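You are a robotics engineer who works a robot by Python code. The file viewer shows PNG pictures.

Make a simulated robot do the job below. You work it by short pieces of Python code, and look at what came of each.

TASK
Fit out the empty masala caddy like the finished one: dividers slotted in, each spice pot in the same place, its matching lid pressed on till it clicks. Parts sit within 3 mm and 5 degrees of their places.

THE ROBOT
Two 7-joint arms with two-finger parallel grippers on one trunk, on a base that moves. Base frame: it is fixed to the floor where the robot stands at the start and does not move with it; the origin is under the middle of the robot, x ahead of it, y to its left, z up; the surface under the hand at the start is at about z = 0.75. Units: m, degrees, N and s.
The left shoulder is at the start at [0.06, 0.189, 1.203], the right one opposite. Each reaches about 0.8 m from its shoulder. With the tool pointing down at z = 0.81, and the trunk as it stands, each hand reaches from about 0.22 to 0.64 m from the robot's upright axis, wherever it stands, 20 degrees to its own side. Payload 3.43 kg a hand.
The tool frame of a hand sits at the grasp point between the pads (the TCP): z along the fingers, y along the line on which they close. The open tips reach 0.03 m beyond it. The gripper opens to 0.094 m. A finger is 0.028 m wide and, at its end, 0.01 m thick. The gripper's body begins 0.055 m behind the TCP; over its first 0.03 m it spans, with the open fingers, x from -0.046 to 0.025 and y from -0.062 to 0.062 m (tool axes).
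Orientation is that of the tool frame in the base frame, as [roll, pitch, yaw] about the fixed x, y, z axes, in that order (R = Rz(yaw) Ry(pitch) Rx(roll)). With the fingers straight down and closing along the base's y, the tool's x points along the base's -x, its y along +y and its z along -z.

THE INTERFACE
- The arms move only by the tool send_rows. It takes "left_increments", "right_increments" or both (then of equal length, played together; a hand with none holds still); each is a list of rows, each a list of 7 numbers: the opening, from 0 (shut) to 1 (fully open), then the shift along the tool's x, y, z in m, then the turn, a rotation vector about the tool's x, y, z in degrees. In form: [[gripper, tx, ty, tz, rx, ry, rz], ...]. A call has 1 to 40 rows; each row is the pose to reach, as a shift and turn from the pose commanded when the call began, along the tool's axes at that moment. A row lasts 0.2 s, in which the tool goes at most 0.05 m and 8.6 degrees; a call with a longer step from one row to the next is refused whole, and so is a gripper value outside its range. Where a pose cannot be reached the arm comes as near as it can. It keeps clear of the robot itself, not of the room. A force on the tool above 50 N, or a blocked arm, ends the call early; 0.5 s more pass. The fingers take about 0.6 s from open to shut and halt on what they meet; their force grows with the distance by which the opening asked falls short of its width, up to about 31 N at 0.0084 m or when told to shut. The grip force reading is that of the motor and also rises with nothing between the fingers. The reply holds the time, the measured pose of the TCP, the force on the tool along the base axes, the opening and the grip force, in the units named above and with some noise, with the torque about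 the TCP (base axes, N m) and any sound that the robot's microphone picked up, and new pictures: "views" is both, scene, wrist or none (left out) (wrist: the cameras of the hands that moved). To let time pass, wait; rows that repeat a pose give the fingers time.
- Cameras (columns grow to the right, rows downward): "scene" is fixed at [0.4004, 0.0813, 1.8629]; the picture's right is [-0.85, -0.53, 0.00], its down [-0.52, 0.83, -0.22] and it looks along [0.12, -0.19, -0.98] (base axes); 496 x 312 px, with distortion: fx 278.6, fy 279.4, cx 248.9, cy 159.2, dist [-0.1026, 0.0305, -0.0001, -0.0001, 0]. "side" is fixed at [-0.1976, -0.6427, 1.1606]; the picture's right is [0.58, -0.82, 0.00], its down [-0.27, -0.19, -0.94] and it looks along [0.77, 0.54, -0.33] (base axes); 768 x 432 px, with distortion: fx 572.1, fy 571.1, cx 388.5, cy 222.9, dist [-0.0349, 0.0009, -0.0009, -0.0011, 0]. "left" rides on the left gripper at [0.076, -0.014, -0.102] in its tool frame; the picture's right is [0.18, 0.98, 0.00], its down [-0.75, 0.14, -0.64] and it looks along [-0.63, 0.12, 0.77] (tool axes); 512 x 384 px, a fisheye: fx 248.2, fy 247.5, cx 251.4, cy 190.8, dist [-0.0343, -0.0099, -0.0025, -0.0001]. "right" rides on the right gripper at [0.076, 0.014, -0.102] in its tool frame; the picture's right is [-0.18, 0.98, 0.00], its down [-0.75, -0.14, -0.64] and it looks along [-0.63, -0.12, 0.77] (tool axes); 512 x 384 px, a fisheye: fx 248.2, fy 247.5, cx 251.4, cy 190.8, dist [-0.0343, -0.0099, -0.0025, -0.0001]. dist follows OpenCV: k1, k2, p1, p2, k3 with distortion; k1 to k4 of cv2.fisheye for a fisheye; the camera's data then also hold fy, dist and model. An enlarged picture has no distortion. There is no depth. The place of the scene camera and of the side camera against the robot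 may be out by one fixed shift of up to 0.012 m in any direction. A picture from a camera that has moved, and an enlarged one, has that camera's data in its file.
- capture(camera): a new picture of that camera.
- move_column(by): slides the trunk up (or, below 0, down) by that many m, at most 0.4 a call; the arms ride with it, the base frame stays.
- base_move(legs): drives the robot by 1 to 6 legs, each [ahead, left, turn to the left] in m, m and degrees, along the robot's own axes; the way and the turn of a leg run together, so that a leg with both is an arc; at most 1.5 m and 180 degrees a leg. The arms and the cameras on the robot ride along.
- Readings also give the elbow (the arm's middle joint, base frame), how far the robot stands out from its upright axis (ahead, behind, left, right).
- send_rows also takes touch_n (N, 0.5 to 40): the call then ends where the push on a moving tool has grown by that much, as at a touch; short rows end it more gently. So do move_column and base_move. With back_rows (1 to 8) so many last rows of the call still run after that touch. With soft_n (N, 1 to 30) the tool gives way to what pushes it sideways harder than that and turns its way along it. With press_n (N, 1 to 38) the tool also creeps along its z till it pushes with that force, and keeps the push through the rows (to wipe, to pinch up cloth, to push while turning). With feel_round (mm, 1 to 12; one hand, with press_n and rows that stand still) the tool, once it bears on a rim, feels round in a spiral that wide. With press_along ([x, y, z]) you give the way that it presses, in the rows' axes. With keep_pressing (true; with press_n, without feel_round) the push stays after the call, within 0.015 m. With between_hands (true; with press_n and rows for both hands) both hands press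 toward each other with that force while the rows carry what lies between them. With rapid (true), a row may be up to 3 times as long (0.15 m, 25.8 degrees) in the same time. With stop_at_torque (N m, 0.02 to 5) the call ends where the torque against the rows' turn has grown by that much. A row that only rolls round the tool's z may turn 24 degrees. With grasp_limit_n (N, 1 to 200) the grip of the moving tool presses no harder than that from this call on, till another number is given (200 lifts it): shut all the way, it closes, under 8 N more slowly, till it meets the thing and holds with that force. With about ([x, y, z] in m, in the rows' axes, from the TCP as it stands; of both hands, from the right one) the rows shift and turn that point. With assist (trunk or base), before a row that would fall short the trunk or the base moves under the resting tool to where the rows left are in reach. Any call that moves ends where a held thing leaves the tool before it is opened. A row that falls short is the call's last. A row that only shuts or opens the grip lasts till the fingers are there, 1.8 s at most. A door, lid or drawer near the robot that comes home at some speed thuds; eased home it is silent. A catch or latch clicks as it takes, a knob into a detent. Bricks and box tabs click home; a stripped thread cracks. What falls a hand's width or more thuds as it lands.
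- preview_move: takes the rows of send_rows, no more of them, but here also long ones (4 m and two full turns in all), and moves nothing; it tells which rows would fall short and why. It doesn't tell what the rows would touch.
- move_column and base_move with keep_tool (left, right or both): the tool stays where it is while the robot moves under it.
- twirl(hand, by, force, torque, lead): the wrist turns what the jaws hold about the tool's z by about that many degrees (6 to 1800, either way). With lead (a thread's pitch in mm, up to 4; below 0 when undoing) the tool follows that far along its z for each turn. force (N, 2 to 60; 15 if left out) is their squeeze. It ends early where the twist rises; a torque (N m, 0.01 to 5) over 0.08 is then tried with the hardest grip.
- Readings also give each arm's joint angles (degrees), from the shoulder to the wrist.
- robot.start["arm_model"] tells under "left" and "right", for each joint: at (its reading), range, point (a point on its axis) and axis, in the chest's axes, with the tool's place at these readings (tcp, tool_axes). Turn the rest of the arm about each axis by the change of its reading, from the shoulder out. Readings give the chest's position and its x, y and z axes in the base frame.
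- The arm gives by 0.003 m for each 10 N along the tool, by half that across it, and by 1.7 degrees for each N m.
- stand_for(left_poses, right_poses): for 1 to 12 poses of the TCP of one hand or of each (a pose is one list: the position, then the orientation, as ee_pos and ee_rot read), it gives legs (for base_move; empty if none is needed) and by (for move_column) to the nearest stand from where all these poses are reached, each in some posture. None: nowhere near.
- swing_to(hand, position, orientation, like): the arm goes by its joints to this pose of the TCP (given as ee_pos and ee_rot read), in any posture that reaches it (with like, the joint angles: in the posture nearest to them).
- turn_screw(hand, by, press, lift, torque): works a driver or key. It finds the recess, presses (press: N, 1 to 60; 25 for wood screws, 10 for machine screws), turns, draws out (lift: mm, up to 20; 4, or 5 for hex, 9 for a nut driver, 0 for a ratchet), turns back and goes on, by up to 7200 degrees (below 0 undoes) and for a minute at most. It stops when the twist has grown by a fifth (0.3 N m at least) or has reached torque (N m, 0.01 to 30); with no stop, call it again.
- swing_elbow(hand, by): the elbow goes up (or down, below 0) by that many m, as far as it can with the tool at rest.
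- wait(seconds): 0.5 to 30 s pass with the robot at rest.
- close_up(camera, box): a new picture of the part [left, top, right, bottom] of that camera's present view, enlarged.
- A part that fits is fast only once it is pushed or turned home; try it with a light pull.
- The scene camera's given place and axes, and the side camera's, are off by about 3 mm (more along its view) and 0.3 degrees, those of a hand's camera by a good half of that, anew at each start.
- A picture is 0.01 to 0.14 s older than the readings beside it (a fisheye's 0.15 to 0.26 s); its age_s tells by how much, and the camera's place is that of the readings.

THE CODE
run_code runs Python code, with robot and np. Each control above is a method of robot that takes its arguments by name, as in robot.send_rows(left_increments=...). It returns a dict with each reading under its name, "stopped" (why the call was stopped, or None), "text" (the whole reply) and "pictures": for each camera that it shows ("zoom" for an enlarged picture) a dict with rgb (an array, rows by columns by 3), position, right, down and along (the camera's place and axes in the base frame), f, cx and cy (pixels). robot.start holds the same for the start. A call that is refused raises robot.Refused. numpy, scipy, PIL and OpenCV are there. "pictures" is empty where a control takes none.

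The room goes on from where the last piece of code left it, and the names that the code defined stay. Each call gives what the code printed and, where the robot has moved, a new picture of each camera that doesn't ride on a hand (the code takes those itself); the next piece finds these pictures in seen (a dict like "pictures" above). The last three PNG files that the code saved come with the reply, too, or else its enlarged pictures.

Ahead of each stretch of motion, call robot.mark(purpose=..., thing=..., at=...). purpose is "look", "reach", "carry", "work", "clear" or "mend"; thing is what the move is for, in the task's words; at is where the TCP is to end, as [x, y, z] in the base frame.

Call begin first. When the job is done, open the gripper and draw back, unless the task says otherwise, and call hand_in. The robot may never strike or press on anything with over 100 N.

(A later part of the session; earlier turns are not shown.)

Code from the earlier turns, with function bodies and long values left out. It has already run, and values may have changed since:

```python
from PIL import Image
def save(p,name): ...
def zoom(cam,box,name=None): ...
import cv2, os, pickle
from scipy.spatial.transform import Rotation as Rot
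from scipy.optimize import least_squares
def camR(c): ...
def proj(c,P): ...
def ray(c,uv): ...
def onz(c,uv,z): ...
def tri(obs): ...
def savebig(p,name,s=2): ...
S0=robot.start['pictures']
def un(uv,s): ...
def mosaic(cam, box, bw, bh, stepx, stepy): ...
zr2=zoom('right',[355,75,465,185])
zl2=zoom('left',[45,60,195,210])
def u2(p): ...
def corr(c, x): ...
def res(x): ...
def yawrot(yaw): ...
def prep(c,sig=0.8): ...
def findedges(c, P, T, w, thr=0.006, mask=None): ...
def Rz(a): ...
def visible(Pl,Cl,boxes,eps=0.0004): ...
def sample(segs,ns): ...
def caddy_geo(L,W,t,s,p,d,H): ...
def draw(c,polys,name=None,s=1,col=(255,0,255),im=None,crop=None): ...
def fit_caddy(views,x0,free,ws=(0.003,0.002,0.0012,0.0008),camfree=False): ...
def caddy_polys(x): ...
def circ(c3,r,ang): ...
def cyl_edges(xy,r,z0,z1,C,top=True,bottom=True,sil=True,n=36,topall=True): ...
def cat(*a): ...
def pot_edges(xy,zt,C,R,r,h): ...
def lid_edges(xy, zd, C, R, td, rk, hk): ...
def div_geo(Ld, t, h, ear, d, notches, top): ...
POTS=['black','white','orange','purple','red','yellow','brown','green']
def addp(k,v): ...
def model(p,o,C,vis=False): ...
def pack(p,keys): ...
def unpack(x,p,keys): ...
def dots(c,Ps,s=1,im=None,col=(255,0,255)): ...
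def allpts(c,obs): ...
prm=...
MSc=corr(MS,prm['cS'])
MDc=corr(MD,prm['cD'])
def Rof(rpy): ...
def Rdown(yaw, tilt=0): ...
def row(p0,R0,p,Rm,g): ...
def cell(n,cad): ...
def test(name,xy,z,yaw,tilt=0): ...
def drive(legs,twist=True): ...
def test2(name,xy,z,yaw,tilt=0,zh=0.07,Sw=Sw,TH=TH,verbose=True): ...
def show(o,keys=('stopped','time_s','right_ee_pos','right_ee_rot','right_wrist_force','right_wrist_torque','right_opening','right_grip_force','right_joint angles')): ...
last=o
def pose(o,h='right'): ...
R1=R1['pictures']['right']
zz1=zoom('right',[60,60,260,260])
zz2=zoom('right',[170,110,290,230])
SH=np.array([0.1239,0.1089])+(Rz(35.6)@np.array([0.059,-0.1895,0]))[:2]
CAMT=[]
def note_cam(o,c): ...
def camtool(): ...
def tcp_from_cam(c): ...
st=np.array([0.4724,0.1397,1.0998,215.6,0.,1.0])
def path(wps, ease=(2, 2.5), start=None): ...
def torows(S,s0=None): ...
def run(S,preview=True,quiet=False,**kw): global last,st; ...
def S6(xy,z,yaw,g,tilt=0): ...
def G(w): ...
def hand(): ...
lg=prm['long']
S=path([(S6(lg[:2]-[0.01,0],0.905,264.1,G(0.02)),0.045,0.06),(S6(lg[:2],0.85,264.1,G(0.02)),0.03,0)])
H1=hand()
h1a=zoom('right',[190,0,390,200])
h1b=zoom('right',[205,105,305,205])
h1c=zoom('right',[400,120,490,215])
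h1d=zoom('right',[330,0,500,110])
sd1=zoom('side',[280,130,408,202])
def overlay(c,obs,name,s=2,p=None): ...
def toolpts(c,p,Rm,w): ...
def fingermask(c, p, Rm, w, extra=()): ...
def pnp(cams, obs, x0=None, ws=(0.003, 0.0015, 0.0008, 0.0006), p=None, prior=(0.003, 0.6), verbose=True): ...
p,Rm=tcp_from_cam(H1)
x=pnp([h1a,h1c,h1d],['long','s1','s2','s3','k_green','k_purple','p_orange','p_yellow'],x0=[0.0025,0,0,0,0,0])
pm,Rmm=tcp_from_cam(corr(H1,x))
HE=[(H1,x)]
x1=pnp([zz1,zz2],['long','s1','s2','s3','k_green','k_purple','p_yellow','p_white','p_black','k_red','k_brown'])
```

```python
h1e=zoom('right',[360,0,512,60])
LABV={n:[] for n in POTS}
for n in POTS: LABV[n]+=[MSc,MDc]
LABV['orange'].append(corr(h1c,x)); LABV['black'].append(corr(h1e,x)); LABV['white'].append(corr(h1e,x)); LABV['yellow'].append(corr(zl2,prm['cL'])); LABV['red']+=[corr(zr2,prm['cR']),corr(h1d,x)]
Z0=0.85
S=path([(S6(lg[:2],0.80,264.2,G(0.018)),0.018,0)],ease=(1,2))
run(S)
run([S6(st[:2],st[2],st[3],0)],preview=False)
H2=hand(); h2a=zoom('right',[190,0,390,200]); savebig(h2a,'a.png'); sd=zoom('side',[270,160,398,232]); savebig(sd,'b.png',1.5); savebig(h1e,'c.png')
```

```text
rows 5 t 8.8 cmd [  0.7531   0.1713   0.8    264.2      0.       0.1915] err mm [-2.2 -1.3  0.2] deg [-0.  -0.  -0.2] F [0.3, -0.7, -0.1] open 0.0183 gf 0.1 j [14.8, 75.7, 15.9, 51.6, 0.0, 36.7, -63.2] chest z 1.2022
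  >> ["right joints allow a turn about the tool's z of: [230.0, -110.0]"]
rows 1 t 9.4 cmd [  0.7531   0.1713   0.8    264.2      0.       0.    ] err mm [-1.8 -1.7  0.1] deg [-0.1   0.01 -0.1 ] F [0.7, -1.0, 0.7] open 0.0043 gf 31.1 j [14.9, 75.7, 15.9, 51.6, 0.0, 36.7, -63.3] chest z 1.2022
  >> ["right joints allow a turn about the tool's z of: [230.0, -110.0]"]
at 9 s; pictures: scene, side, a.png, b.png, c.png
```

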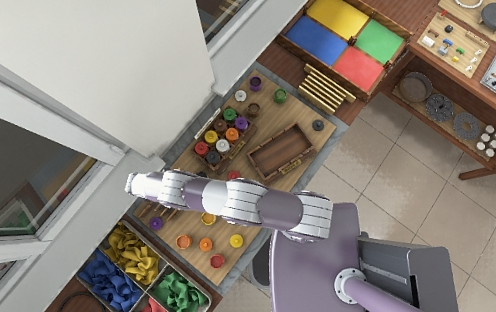

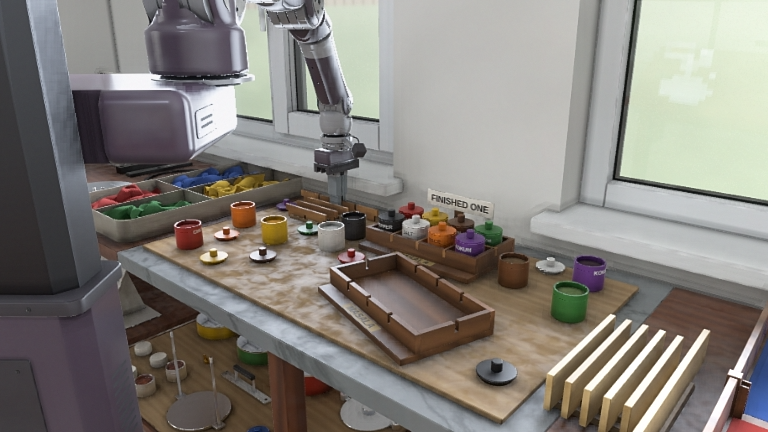

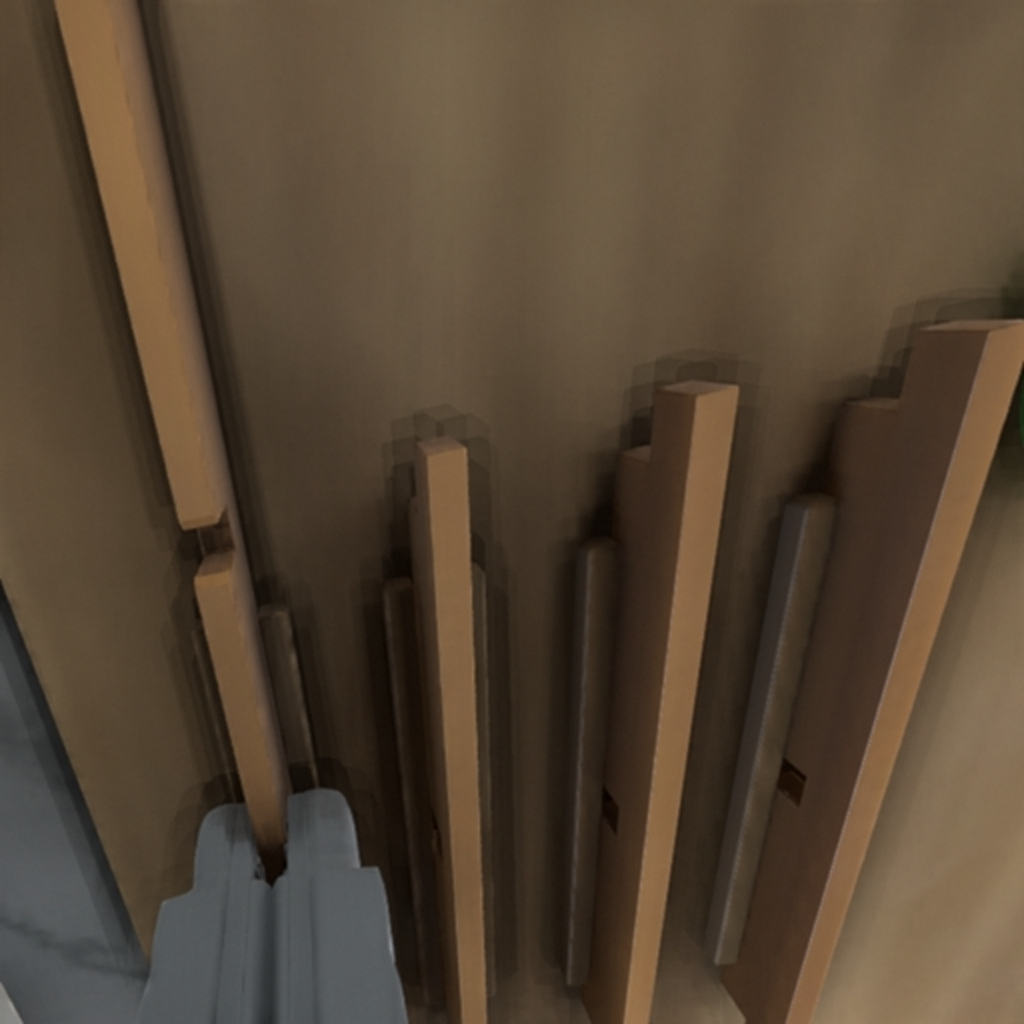

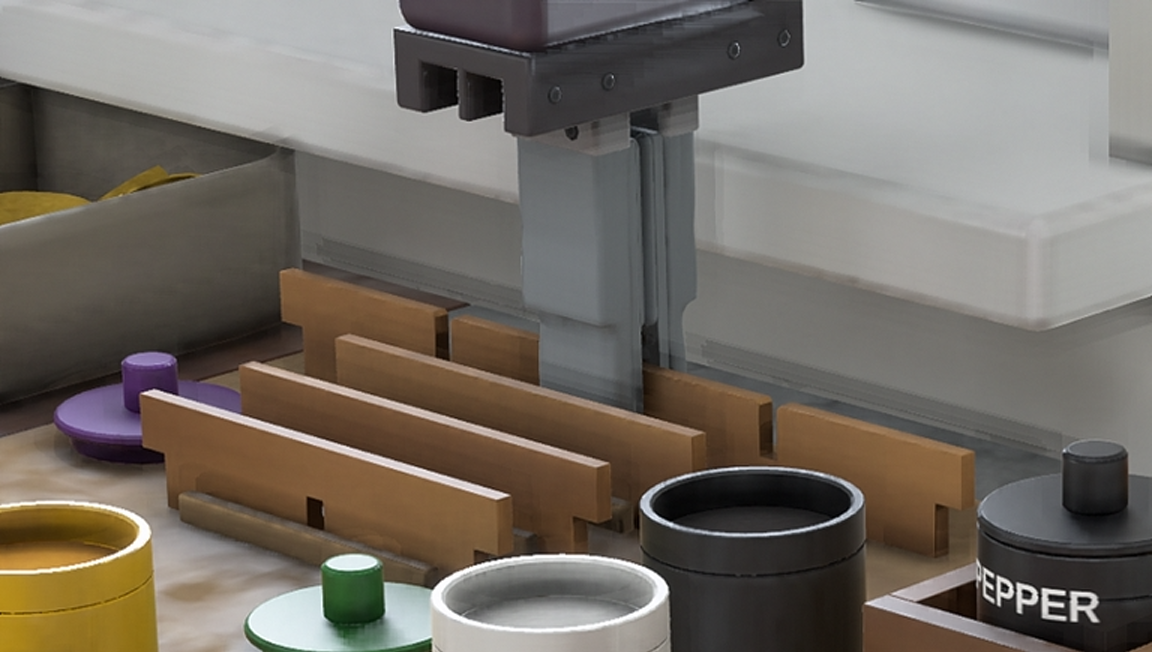

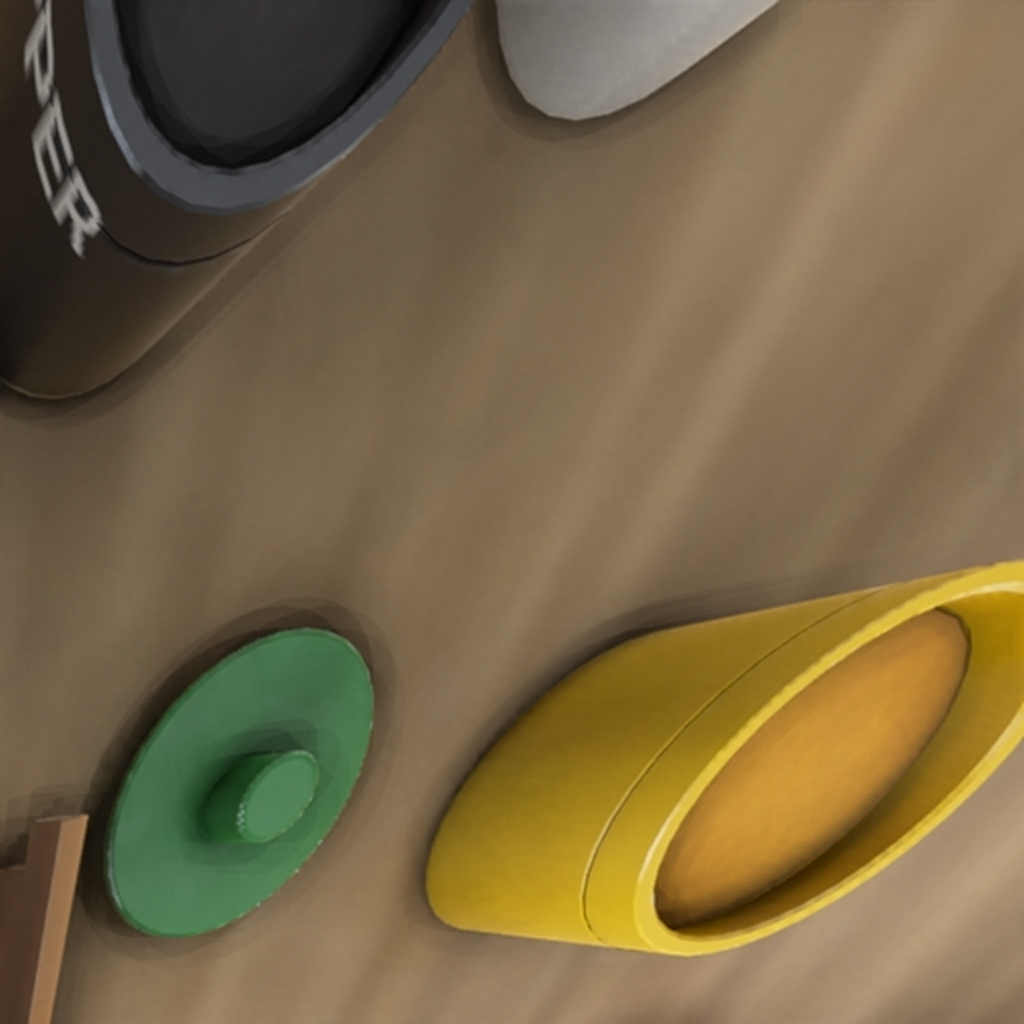

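```python
CT=camtool(); print(CT)
def setpose(c,s=None):
    s=st if s is None else s
    c=dict(c); Rm=Rdown(s[3],s[4]); A=CT[1]@Rm.T
    c['position']=s[:3]+Rm@CT[0]; c['right'],c['down'],c['along']=A; c['st']=np.array(s); return c
def tcpof(c):
    Rm=camR(c).T@CT[1]; return c['position']-Rm@CT[0],Rm
def hz(box,w=None,extra=()):
    c=setpose(zoom('right',[int(v) for v in box])); c['mask']=fingermask(c,*tcpof(c),last['right_opening'] if w is None else w,extra); return c
def fitgen(cams,fun,x0,sig,ws=(0.0015,0.0008,0.0005),verbose=True,usemask=True):
    # fun(x,C)->P,T,visible ; priors sig around x0
    x0=np.array(x0,float); x=x0.copy(); sig=np.array(sig,float)
    for w in ws:
        M=[]
        for c in cams:
            prep(c); P,T,v=fun(x,c['position']); dist=np.maximum((P-c['position'])@c['along'],1e-3)
            uv0=proj(c,P); H,W=c['rgb'].shape[:2]; v=v&(dist>0.02)&(uv0[:,0]>0)&(uv0[:,0]<W)&(uv0[:,1]>0)&(uv0[:,1]<H)
            if v.sum()<2: continue
            idx=np.where(v)[0]
            uv,n,s_,ok=findedges(c,P[idx],T[idx],max(2,w*c['f']/dist[idx].mean()),mask=c.get('mask') if usemask else None)
            M.append((c,idx[ok],uv[ok],n[ok],(np.minimum(s_/0.03,1)**.5*dist[idx]/c['f']/0.00025)[ok]))
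        def rr(z):
            out=[z]
            for c,idx,uv,n,wt in M:
                if len(idx): e=((proj(c,fun(x0+z*sig,c['position'])[0][idx])-uv)*n).sum(1)*wt; out.append(np.sign(e)*np.sqrt(np.log1p(e*e)))
            return np.concatenate(out)
        s=least_squares(rr,(x-x0)/sig,diff_step=None); x=x0+s.x*sig
    if verbose: print('fit n',len(s.fun)-len(x),'med',np.round(np.median(np.abs(s.fun[len(x):]))*.25,3))
    return x
def ov(c,funs,name,s=2,crop=None):
    P=np.vstack([(lambda m:m[0][m[2]])(f(c['position'])) for f in funs]); im=dots(c,P,s)
    Image.fromarray(im if crop is None else im[crop[1]:crop[3],crop[0]:crop[2]]).save(name)
h2a=setpose(h2a); h2a['mask']=fingermask(h2a,*tcpof(h2a),0.005)
h2b=hz([290,0,480,190]); h2c=hz([300,40,400,140])
x2=pnp([h2a,h2b],['s1','s2','s3','k_green','k_purple','p_orange','p_yellow'])
def divfun(long,org,Rm,d):
    P,T,B,_=div_geo(d[5] if long else d[6],*d[1:5],[-0.059,0,0.059],long)
    return lambda C:(P@Rm.T+org,T@Rm.T,visible(P,(C-org)@Rm,B))
def f3(x,C):
    d=prm['div'].copy(); d[1:5]=x[:4]; d[6]=x[4]; out=[divfun(False,np.r_[prm[n][:2],d[0]],Rz(prm[n][2]),d)(C) for n in('s1','s2','s3')]
    return [np.concatenate(z) for z in zip(*out)]
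cs=[corr(c,x2) for c in(h2a,h2b,h2c)]
print('t,h,ear,d,L',fitgen(cs,f3,[0.005,0.027,0.0085,0.0137,0.1288],[.0005,1e-5,.001,.001,.001]))
def fl(x,C): return divfun(True,np.r_[x[:2],prm['div'][0]],Rz(x[2]),prm['div'])(C)
xl=fitgen(cs[:1],fl,lg,[.002,.002,1]); print(lg,xl)
pm,Rmm=tcpof(cs[0]); HELD=(Rmm.T@(np.r_[xl[:2],prm['div'][0]]-pm),Rmm.T@Rz(xl[2])); print('tcp model',pm,pm-st[:3],'held',HELD)
sdc=corr(sd,prm['cD']); print('side',fitgen([sdc],fl,xl,[.002,.002,1]))
ov(cs[0],[lambda C:fl(xl,C),lambda C:model(prm,'s3',C,True)],'a.png'); ov(cs[2],[lambda C:model(prm,'s1',C,True),lambda C:model(prm,'s2',C,True)],'b.png'); ov(sdc,[lambda C:fl(xl,C),lambda C:model(prm,'s1',C,True)],'c.png',1.5)
HE=[(setpose(H1,np.array([0.7531,0.1713,0.85,264.1,0,0])),corr(H1,x)),(h2a,cs[0])]
```

```text
(array([ 0.0765,  0.0148, -0.102 ]), array([[-0.1833,  0.9831,  0.0002],
       [-0.7531, -0.1403, -0.6427],
       [-0.6318, -0.118 ,  0.7661]]))
pnp n 344 med 0.11 shift [-0.22 -2.33 -0.2 ] turn [-0.09 -0.01 -0.16]
fit n 322 med 0.074
t,h,ear,d,L [0.005  0.027  0.0083 0.0134 0.1287]
fit n 27 med 0.051
[ 0.7531  0.1713 -5.8294] [ 0.7533  0.1715 -5.8814]
tcp model [0.7531 0.1688 0.7997] [ 0.     -0.0025 -0.0003] held (array([-0.0027,  0.0001,  0.0152]), array([[-0.0013, -1.    ,  0.0015],
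       [-1.    ,  0.0013, -0.0003],
       [ 0.0003, -0.0015, -1.    ]]))
fit n 96 med 0.062
side [ 0.7527  0.1712 -5.9262]
at 9 s; pictures: a.png, b.png, c.png
```

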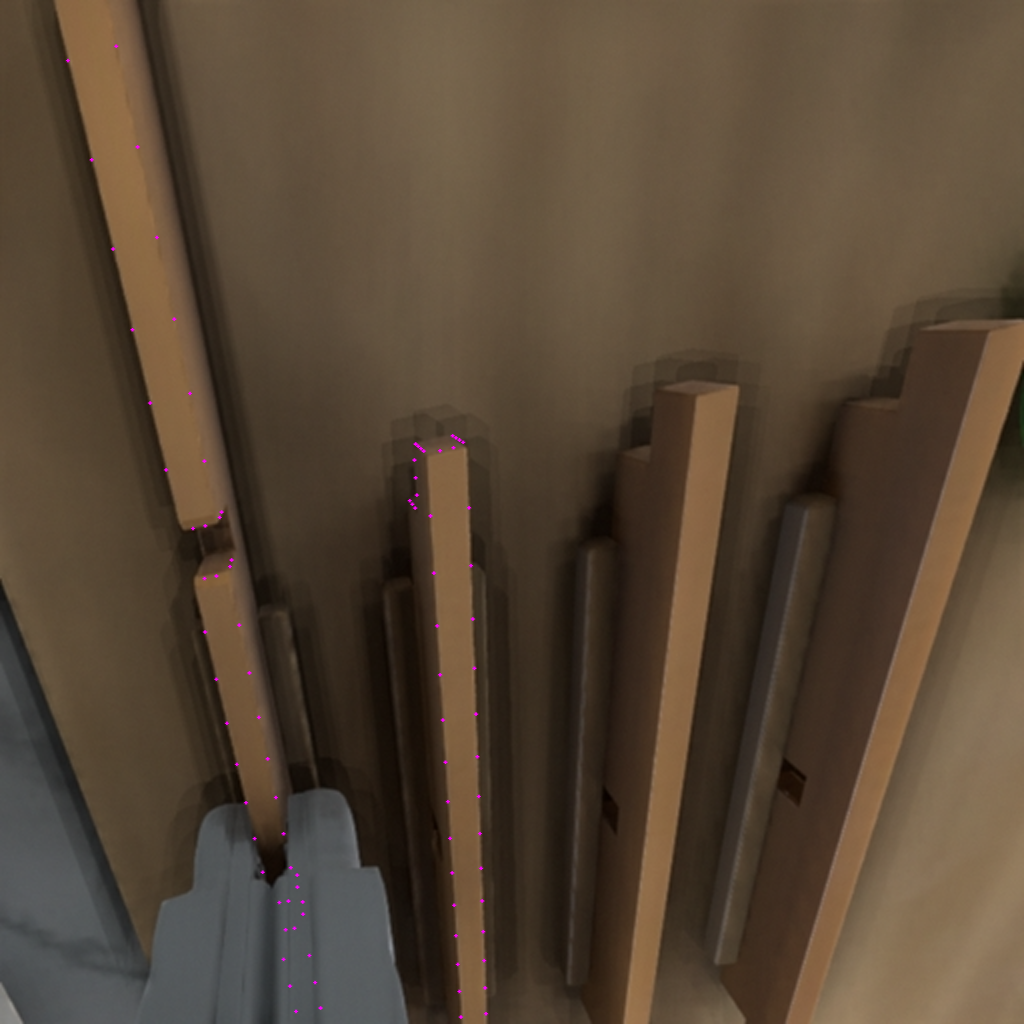

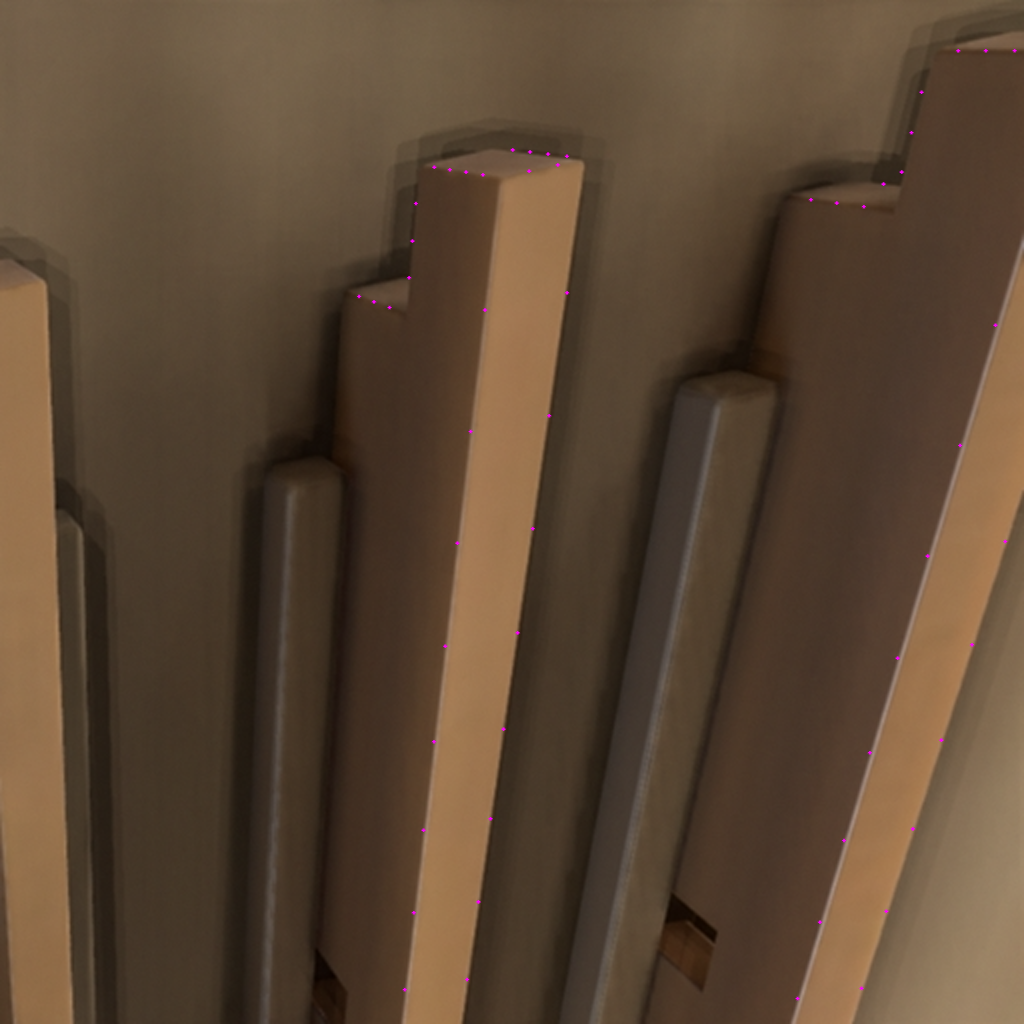

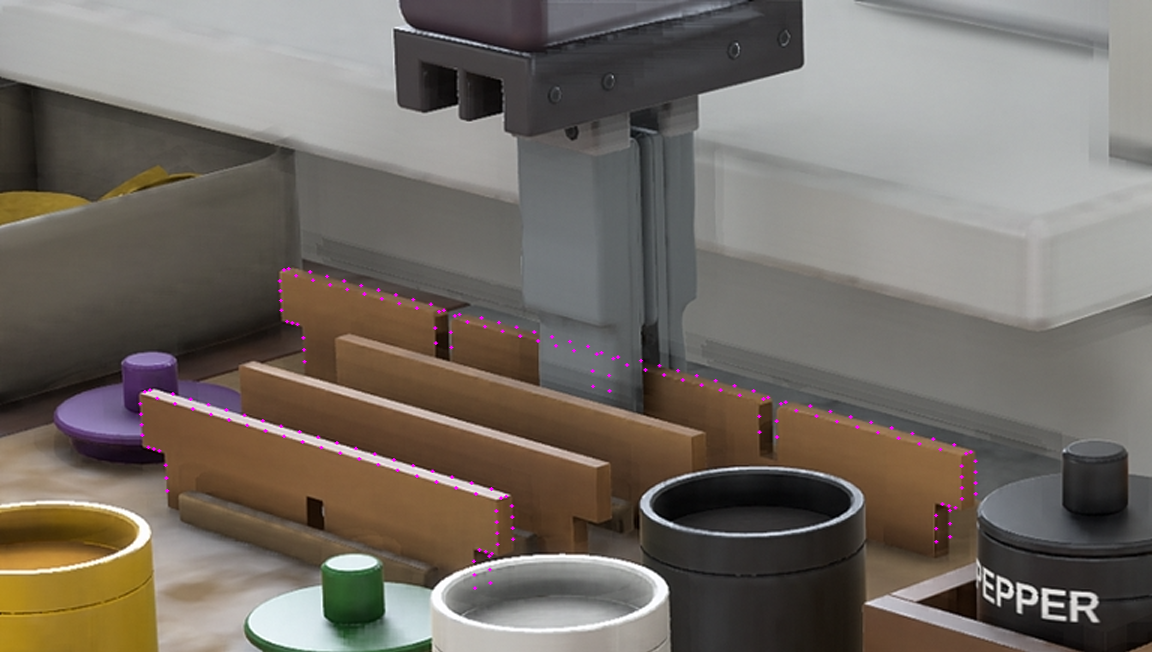

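```python
prm['div']=np.array([0.7845,0.005,0.027,0.0083,0.0135,0.2468,0.1287])
cad=prm['cad']; yaw=cad[3]+270
tgt=np.r_[cad[:2],cad[2]]-Rdown(yaw)@HELD[0]; print(tgt)
robot.mark(purpose='carry',thing='long divider',at=[float(v) for v in tgt])
S=path([(S6(st[:2],0.825,st[3],0),0.018,0.008),(S6(st[:2]+[-0.005,-0.003],0.888,st[3],0),0.035,0.035),(S6(tgt[:2]+[0.01,0.012],0.888,yaw,0),0.045,0.035),(S6(tgt[:2],tgt[2]+0.035,yaw,0),0.02,0)])
run(S)
H3=hand(); savebig(H3,'a.png')
h3a=hz([130,0,370,240]); savebig(h3a,'b.png'); sd=zoom('side',[315,225,505,345]); savebig(sd,'c.png',1.5)
```

```text
[ 0.4337 -0.2289  0.8119]
rows 18 t 13.9 cmd [  0.4337  -0.2289   0.8469 246.0937   0.       0.    ] err mm [-2.9 -2.4  1.4] deg [-0.09  0.04  0.01] F [-0.2, 0.3, -0.8] open 0.0044 gf 31.1 j [91.6, 26.4, 60.1, 93.4, -21.4, 0.0, -100.7] chest z 1.2045
  >> ["right joints allow a turn about the tool's z of: [360.0, -50.0]"]
at 14 s; pictures: scene, side, a.png, b.png, c.png
```

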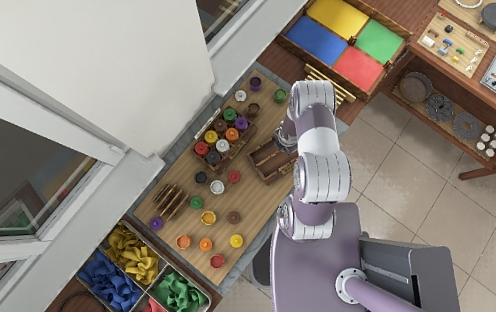

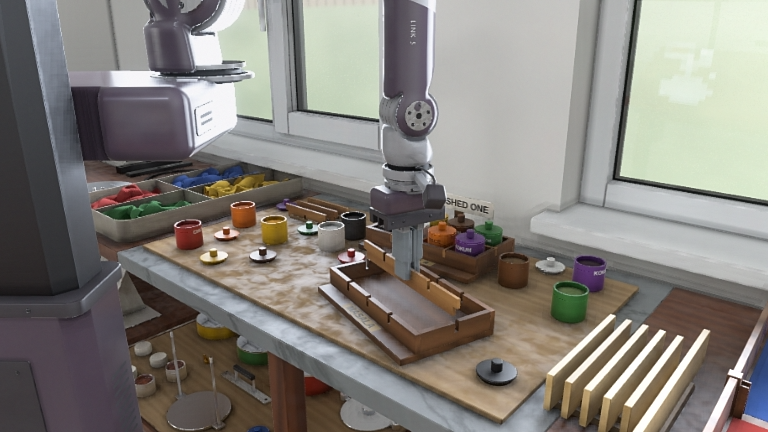

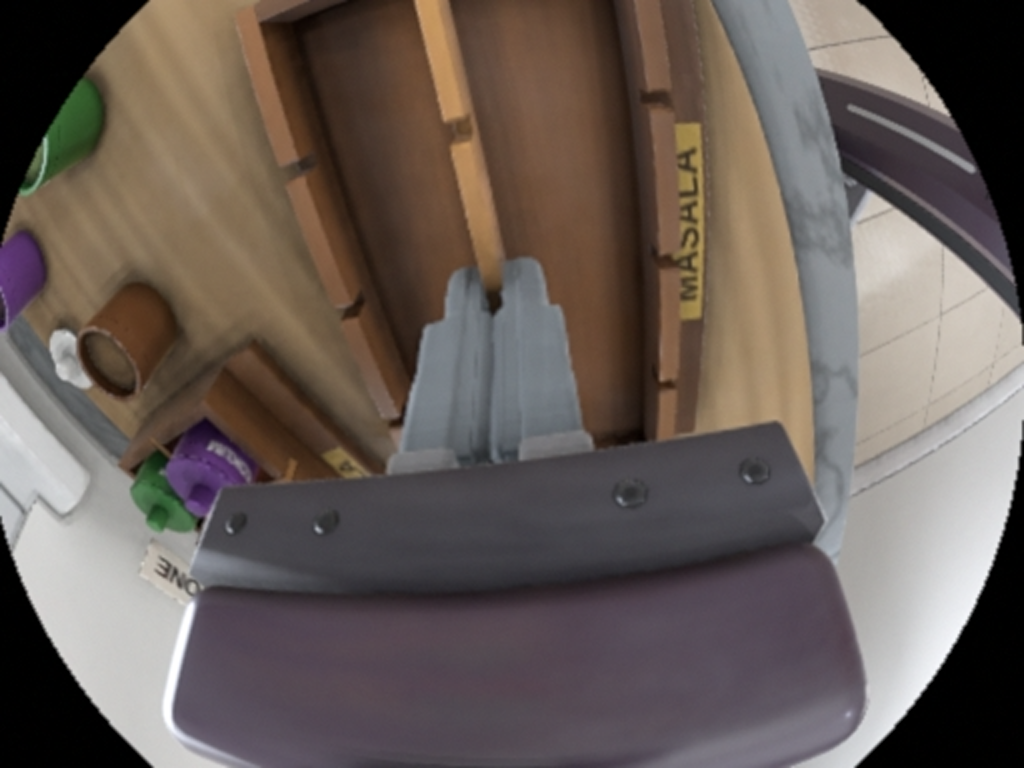

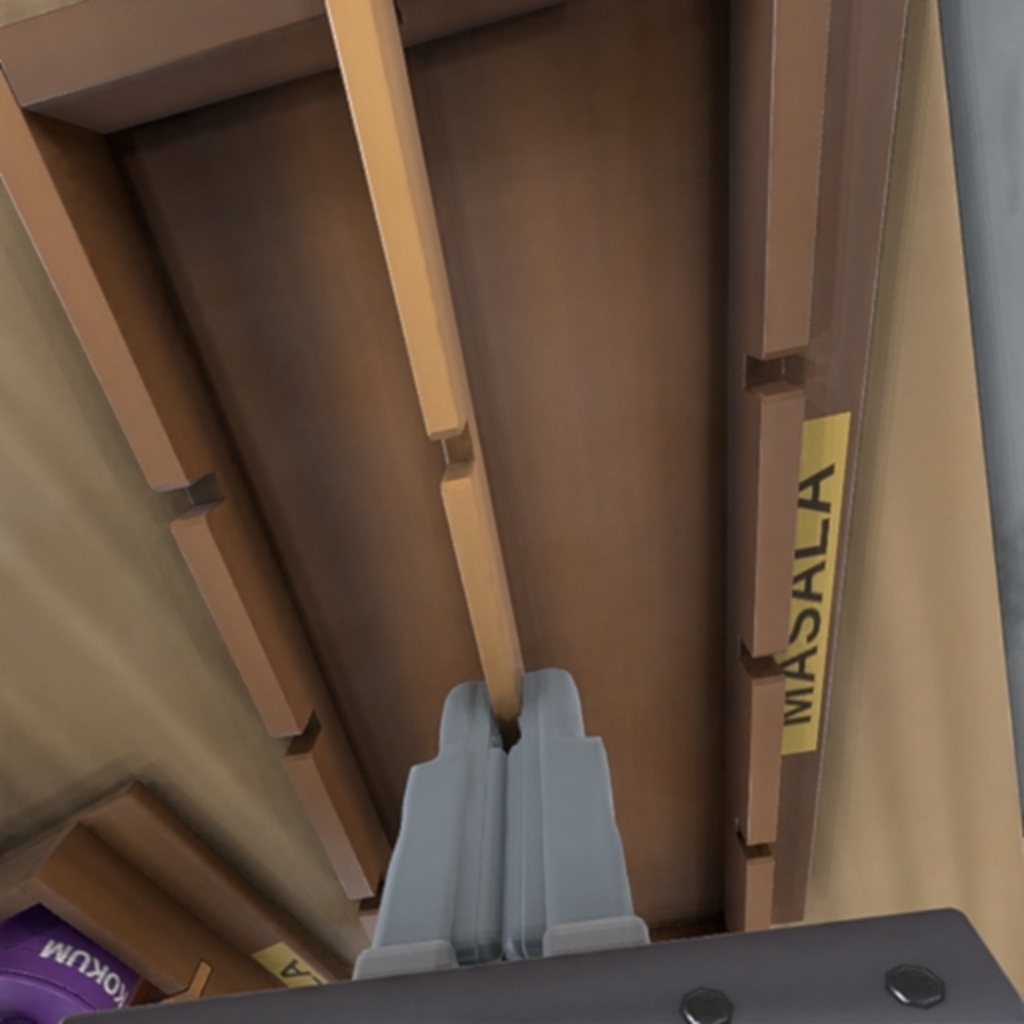

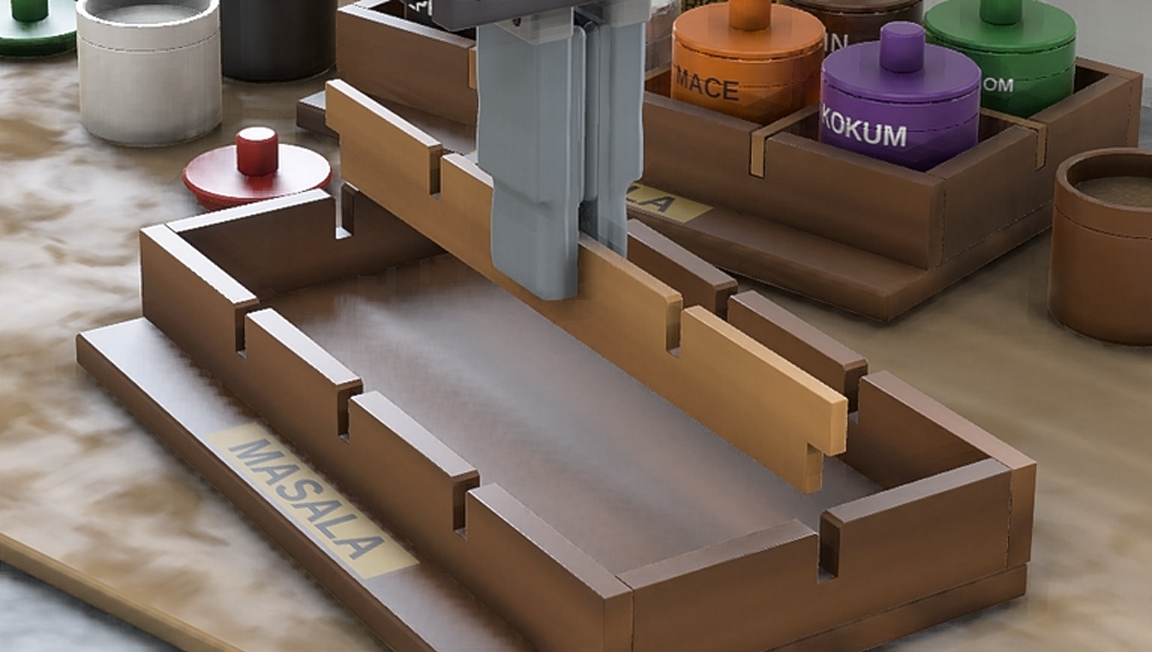

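```python
def heldbox(H,L):
    o,Rh=H; P=np.array([[x,y,z] for x in(-.0035,.0035) for y in(-L/2,L/2) for z in(-.028,.001)])@Rh.T+o
    return (P.min(0),P.max(0))
def cadfun(x): return lambda C:model({'cad':x},'cad',C,True)
def withmask(c,boxes_world):
    c=dict(c); m=c.get('mask',np.ones(c['rgb'].shape[:2],bool)).astype(np.uint8)
    for P in boxes_world: cv2.fillConvexPoly(m,cv2.convexHull(np.clip(proj(c,P),-1e4,1e4).astype(np.float32)).astype(np.int32),0)
    c['mask']=m>0; return c
def corners(lo,hi,Rm,org): return np.array([[x,y,z] for x in(lo[0],hi[0]) for y in(lo[1],hi[1]) for z in(lo[2],hi[2])])@Rm.T+org
def measure_div(long,ytgt,hcs,sds,H):
    L=prm['div'][5 if long else 6]
    p,Rm=tcpof(hcs[0]); org=p+Rm@H[0]; Rd=Rm@H[1]
    bw=corners([-.004,-L/2-.001,-.029],[.004,L/2+.001,.001],Rd,org)
    x=pnp([withmask(c,[bw]) for c in hcs],['cad'])
    cs=[corr(c,x) for c in hcs]; p,Rm=tcpof(cs[0]); org=p+Rm@H[0]; Rd=Rm@H[1]
    print('tcp model-cmd mm',np.round((p-st[:3])*1e3,2),np.round(Rot.from_matrix(Rm@Rdown(st[3],st[4]).T).as_rotvec(degrees=True),2))
    bw=corners([-.004,-L/2-.001,-.029],[.004,L/2+.001,.001],Rd,org)
    sc=[]
    for c in sds:
        c=dict(c); c['mask']=fingermask(c,p,Rm,0.005); xs=pnp([withmask(c,[bw])],['cad'],ws=(0.0015,0.0008,0.0005),prior=(0.001,0.05)); sc.append(corr(c,xs))
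    f=lambda x,C:divfun(long,org+x[:3],Rot.from_rotvec(x[3:],degrees=True).as_matrix()@Rd,prm['div'])(C)
    Rc=Rz(prm['cad'][3])
    def rep(n,x):
        o=Rc.T@(org+x[:3]-prm['cad'][:3])-[0,ytgt,0]; A=Rc.T@Rot.from_rotvec(x[3:],degrees=True).as_matrix()@Rd
        ax=A[:,1]; ax=ax*np.sign(ax[1] if long else ax[0]); yaw=np.degrees(np.arctan2(-ax[0],ax[1]) if long else np.arctan2(ax[1],ax[0]))
        print(n,'offset in caddy mm',np.round(o*1e3,2),'yaw %.2f'%yaw,'slope %.2f'%np.degrees(ax[2]),'up',np.round(np.degrees(A[:2,2]),2)); return o,yaw
    rep('as gripped',np.zeros(6))
    sig=[.001,.001,.0005,.3,.3,.5]
    xa=fitgen(cs,f,np.zeros(6),sig); rep('hand',xa)
    if sc: xb=fitgen(sc,f,np.zeros(6),sig); rep('fixed',xb)
    xc=fitgen(cs+sc,f,np.zeros(6),sig); o,yaw=rep('both',xc)
    return o,yaw,cs,sc,(lambda C:f(xc,C))
h3b=hz([190,20,290,120]); h3c=hz([280,20,380,200]); h3d=hz([120,40,220,200])
sdA=corr(zoom('side',[340,228,420,290]),prm['cD']); sdB=corr(zoom('side',[420,280,500,345]),prm['cD']); sdc=corr(sd,prm['cD'])
o,dy,cs,sc,ff=measure_div(True,0,[h3a,h3b,h3c,h3d],[sdc,sdA,sdB],HELD)
ov(cs[0],[ff,cadfun(cad)],'a.png'); ov(sc[1],[ff,cadfun(cad)],'b.png',1.5); ov(sc[2],[ff,cadfun(cad)],'c.png',1.5)
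HE.append((h3a,cs[0])); x3=np.r_[cs[0]['position']-h3a['position'],Rot.from_matrix(camR(cs[0]).T@camR(h3a)).as_rotvec()]
for n,b in(('brown',[20,125,110,210]),('green',[0,30,70,110])): LABV[n].append(corr(hz(b),x3))
```

```text
pnp n 266 med 0.093 shift [0.97 1.63 1.67] turn [ 0.17  0.3  -0.01]
tcp model-cmd mm [0.46 1.92 1.63] [ 0.17  0.3  -0.01]
pnp n 277 med 0.081 shift [ 0.06 -0.23  0.  ] turn [0.01 0.01 0.01]
pnp n 89 med 0.089 shift [ 0.16 -0.06 -0.1 ] turn [0.01 0.01 0.01]
pnp n 106 med 0.056 shift [-0.47 -0.05  0.11] turn [ 0.01 -0.   -0.01]
as gripped offset in caddy mm [-0.45  1.95 36.63] yaw 0.06 slope 0.12 up [ 0.36 -0.12]
fit n 75 med 0.067
hand offset in caddy mm [-0.61  1.89 36.4 ] yaw 0.08 slope 0.23 up [ 0.42 -0.23]
fit n 124 med 0.112
fixed offset in caddy mm [-1.92  1.85 35.97] yaw -0.04 slope 0.04 up [ 0.43 -0.04]
fit n 167 med 0.099
both offset in caddy mm [-0.5   2.11 35.43] yaw 0.12 slope 0.56 up [ 0.37 -0.56]
at 14 s; pictures: a.png, b.png, c.png
```

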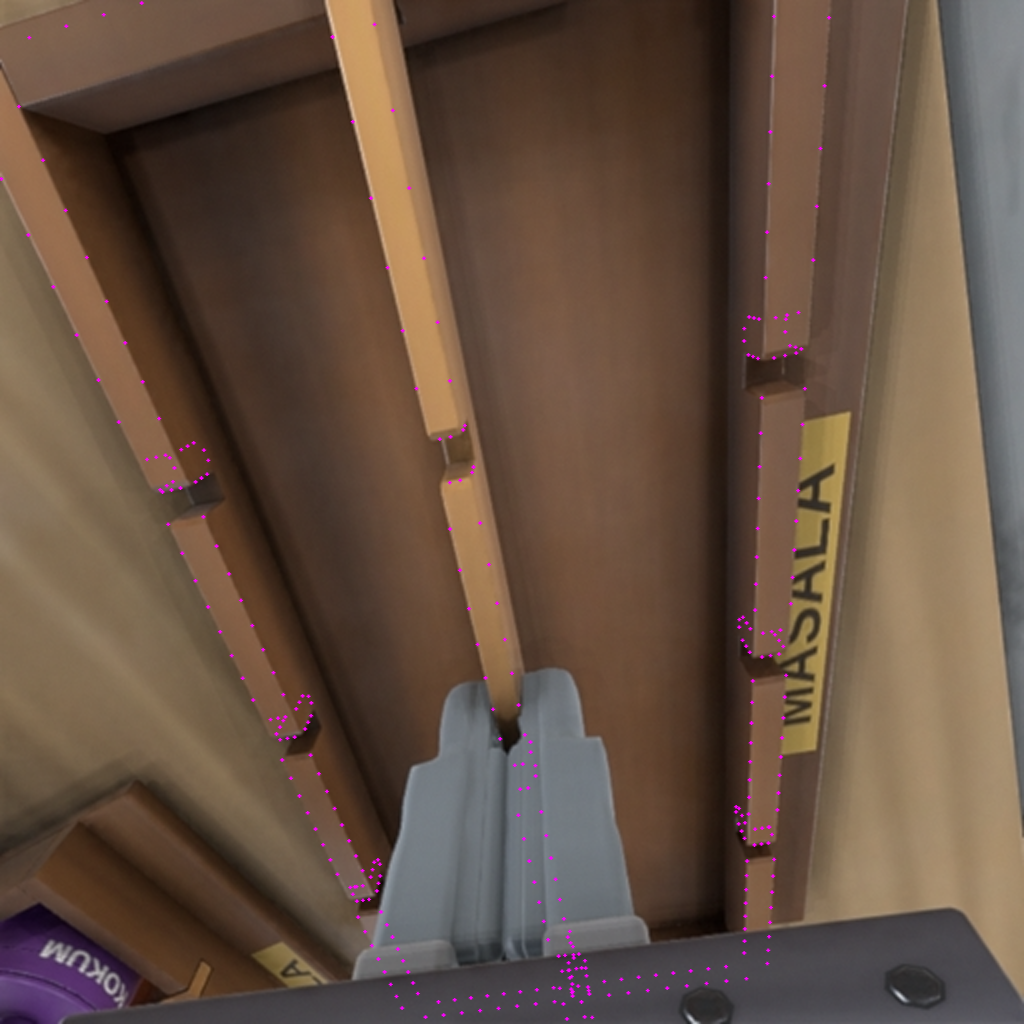

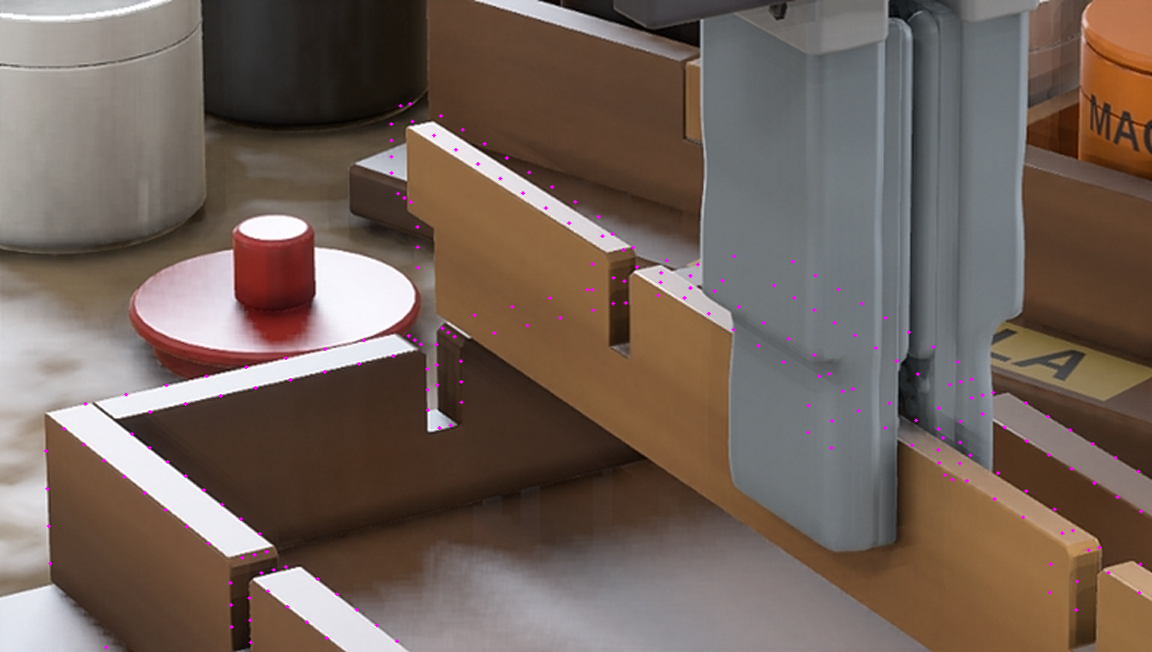

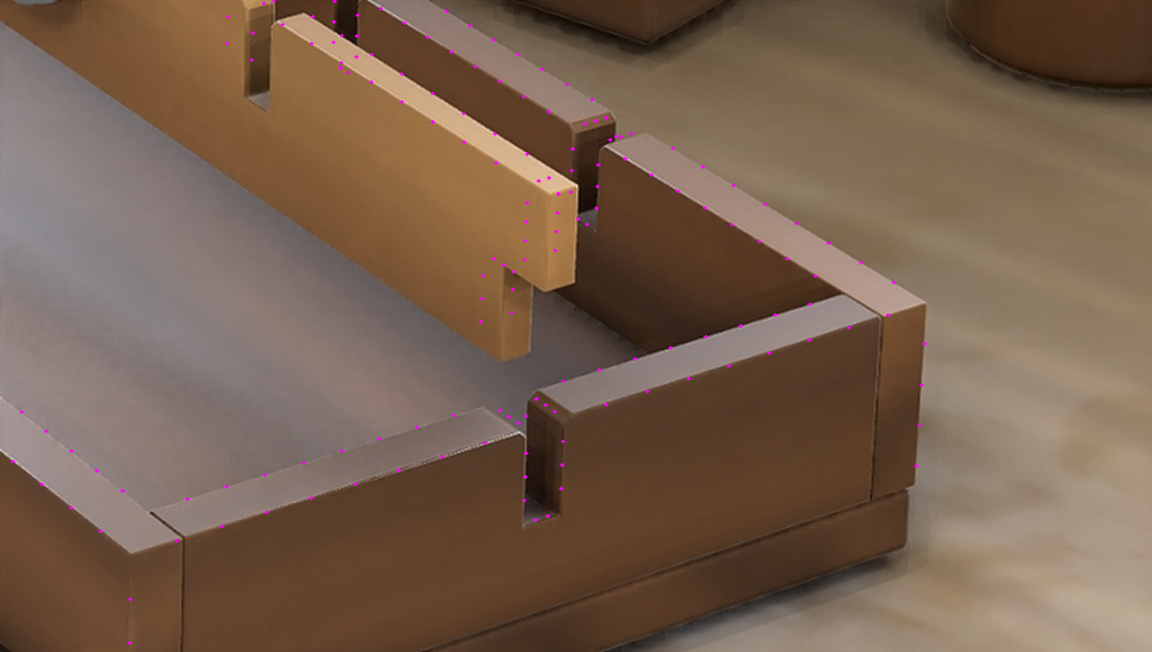

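```python
CH=0.001
def caddy_geo(L,W,t,s,p,d,H,ch=None):
    ch=CH if ch is None else ch
    segs=[];ns=[];boxes=[]
    ys=[-L/2,-p-s/2,-p+s/2,-s/2,s/2,p-s/2,p+s/2,L/2]
    for sg in(-1,1):
        xo,xi=sg*W/2,sg*(W/2-t); x0,x1=sorted((xo,xi))
        boxes.append(([x0,-L/2,-H],[x1,L/2,-d]))
        for k in range(4):
            y0,y1=ys[2*k],ys[2*k+1]; boxes.append(([x0,y0,-H],[x1,y1,-ch])); boxes.append(([x0,y0+ch*(k>0),-H],[x1,y1-ch*(k<3),0]))
            segs+=[([xo,y0,0],[xo,y1,0]),([xi,max(y0,-L/2+t),0],[xi,min(y1,L/2-t),0])]; ns+=[8,8]
        for i,y in enumerate(ys[1:-1]):
            e=ch*(1 if i%2 else -1)
            segs+=[([xo,y+e,0],[xi,y+e,0]),([xo,y,-ch],[xi,y,-ch]),([xo,y,-ch],[xo,y,-d]),([xi,y,-ch],[xi,y,-d])]; ns+=[3,3,3,3]
        for y in(-p,0,p):
            segs+=[([xo,y-s/2,-d],[xo,y+s/2,-d]),([xi,y-s/2,-d],[xi,y+s/2,-d])]; ns+=[2,2]
        yo,yi=sg*L/2,sg*(L/2-t); y0,y1=sorted((yo,yi))
        boxes.append(([-W/2,y0,-H],[W/2,y1,-d]))
        for s2 in(-1,1):
            x0,x1=sorted((s2*s/2,s2*W/2)); boxes.append(([x0,y0,-H],[x1,y1,-ch])); x0,x1=sorted((s2*(s/2+ch),s2*W/2)); boxes.append(([x0,y0,-H],[x1,y1,0]))
            segs+=[([s2*s/2,yo,0],[s2*W/2,yo,0]),([s2*s/2,yi,0],[s2*(W/2-t),yi,0])]; ns+=[8,8]
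            x=s2*s/2; segs+=[([x+s2*ch,yo,0],[x+s2*ch,yi,0]),([x,yo,-ch],[x,yi,-ch]),([x,yo,-ch],[x,yo,-d]),([x,yi,-ch],[x,yi,-d])]; ns+=[3,3,3,3]
            segs+=[([s2*W/2,yo,0],[s2*W/2,yo,-H])]; ns+=[4]
        segs+=[([-s/2,yo,-d],[s/2,yo,-d]),([-s/2,yi,-d],[s/2,yi,-d])]; ns+=[2,2]
    P,T=sample(segs,ns); return P,T,boxes,segs
def coarse(cams,funs,rng=0.007,step=0.0005,x0=(0,0,0)):
    g=np.arange(-rng,rng+1e-9,step); GX,GY=np.meshgrid(g,g); sh=np.c_[GX.ravel(),GY.ravel(),0*GX.ravel()]+np.array(x0); score=np.zeros(len(sh))
    for c in cams:
        ms=[f(c['position']) for f in funs]; P=np.vstack([m[0][m[2]] for m in ms]); T=np.vstack([m[1][m[2]] for m in ms])
        dist=(P-c['position'])@c['along']; uv=proj(c,P); H,W=c['rgb'].shape[:2]
        k=(dist>0.02)&(uv[:,0]>-50)&(uv[:,0]<W+50)&(uv[:,1]>-50)&(uv[:,1]<H+50); P,T,uv=P[k],T[k],uv[k]
        if len(P)<3: continue
        sg=max(0.8,0.0003*c['f']/dist[k].mean()); im=cv2.GaussianBlur(np.sqrt(c['rgb'].astype(np.float32)/255),(0,0),sg)
        gx=cv2.Sobel(im,cv2.CV_32F,1,0)/8*sg; gy=cv2.Sobel(im,cv2.CV_32F,0,1)/8*sg
        if 'mask' in c: gx*=c['mask'][...,None]; gy*=c['mask'][...,None]
        t=proj(c,P+T*1e-4)-uv; t/=np.linalg.norm(t,axis=1,keepdims=True)+1e-12
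        q=proj(c,(P[None]-sh[:,None]).reshape(-1,3)).reshape(len(sh),len(P),2); ins=(q[...,0]>0)&(q[...,0]<W-1)&(q[...,1]>0)&(q[...,1]<H-1)
        u=np.clip(np.round(q[...,0]),0,W-1).astype(int); v=np.clip(np.round(q[...,1]),0,H-1).astype(int)
        e=np.linalg.norm(gx[v,u]*(-t[None,:,1:2])+gy[v,u]*t[None,:,0:1],axis=2)
        score+=(np.minimum(e,0.025)*ins).sum(1)
    return sh[score.argmax()]   # shift of the camera
def locate(hcs,obs,rng=0.007):
    s=coarse(hcs,[(lambda C,o=o:model(prm,o,C,True)) for o in obs],rng)
    return pnp(hcs,obs,x0=np.r_[s,0,0,0],ws=(0.0015,0.0008,0.0005),prior=(0.005,0.4))
def measure_div(long,ytgt,hcs,sds,H,extra=()):
    L=prm['div'][5 if long else 6]
    p,Rm=tcpof(hcs[0]); org=p+Rm@H[0]; Rd=Rm@H[1]
    bw=corners([-.004,-L/2-.001,-.029],[.004,L/2+.001,.001],Rd,org)
    x=locate([withmask(c,[bw]) for c in hcs],['cad'])
    cs=[corr(c,x) for c in hcs]; p,Rm=tcpof(cs[0]); org=p+Rm@H[0]; Rd=Rm@H[1]
    print('tcp model-cmd mm',np.round((p-st[:3])*1e3,2),np.round(Rot.from_matrix(Rm@Rdown(st[3],st[4]).T).as_rotvec(degrees=True),2))
    bw=corners([-.004,-L/2-.001,-.029],[.004,L/2+.001,.001],Rd,org)
    sc=[]
    for c in sds:
        c=dict(c); c['mask']=fingermask(c,p,Rm,0.005); xs=pnp([withmask(c,[bw])],['cad'],ws=(0.001,0.0005),prior=(0.001,0.05),verbose=False); sc.append(corr(c,xs))
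    f=lambda x,C:divfun(long,org+x[:3],Rot.from_rotvec(x[3:],degrees=True).as_matrix()@Rd,prm['div'])(C)
    Rc=Rz(prm['cad'][3])
    def rep(n,x):
        o=Rc.T@(org+x[:3]-prm['cad'][:3])-[0,ytgt,0]; A=Rc.T@Rot.from_rotvec(x[3:],degrees=True).as_matrix()@Rd
        ax=A[:,1]; ax=ax*np.sign(ax[1] if long else ax[0]); yaw=np.degrees(np.arctan2(-ax[0],ax[1]) if long else np.arctan2(ax[1],ax[0]))
        print(n,'offset in caddy mm',np.round(o*1e3,2),'yaw %.2f'%yaw,'slope %.2f'%np.degrees(ax[2]),'up',np.round(np.degrees(A[:2,2]),2)); return o,yaw
    rep('as gripped',np.zeros(6))
    sig=[.001,.001,.0005,.3,.3,.5]
    xa=fitgen(cs,f,np.zeros(6),sig); rep('hand',xa)
    if sc: xb=fitgen(sc,f,np.zeros(6),sig); rep('fixed',xb)
    xc=fitgen(cs+sc,f,np.zeros(6),sig); o,yaw=rep('both',xc)
    return o,yaw,cs,sc,(lambda C:f(xc,C))
o,dy,cs,sc,ff=measure_div(True,0,[h3a,h3b,h3c,h3d],[sdc,sdA,sdB],HELD)
def fc(x,C):
    P,T,B,_=caddy_geo(*x[4:]); Rm=Rz(x[3]); return P@Rm.T+x[:3],T@Rm.T,visible(P,(C-x[:3])@Rm,B)
xx=fitgen(cs+sc,fc,np.r_[cad,0.001],[.0005]*3+[.1]+[.0005]*8,ws=(0.0006,0.0004)); print(xx*1e3)
ov(cs[0],[ff,cadfun(cad)],'a.png'); ov(sc[1],[ff,cadfun(cad)],'b.png',1.5); ov(sc[2],[ff,cadfun(cad)],'c.png',1.5)
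```

```text
pnp n 400 med 0.105 shift [-2.52 -3.15  1.43] turn [-0.07 -0.04 -0.03]
tcp model-cmd mm [-2.41 -3.31  1.38] [-0.07 -0.04 -0.03]
as gripped offset in caddy mm [-0.84 -4.02 36.38] yaw 0.04 slope 0.03 up [-0.05 -0.03]
fit n 75 med 0.067
hand offset in caddy mm [-1.   -4.08 36.14] yaw 0.06 slope 0.15 up [ 0.02 -0.15]
fit n 169 med 0.1
fixed offset in caddy mm [-1.81 -4.43 35.76] yaw -0.10 slope -0.03 up [0.31 0.03]
fit n 234 med 0.105
both offset in caddy mm [-0.79 -2.96 34.95] yaw 0.00 slope 0.05 up [ 0.36 -0.05]
fit n 904 med 0.08
[   434.7431   -226.3149    796.6929 -23909.7035    246.9693    128.8209      7.8483      5.8638     59.0474     13.9805     31.1065      1.1391]
at 14 s; pictures: a.png, b.png, c.png
```

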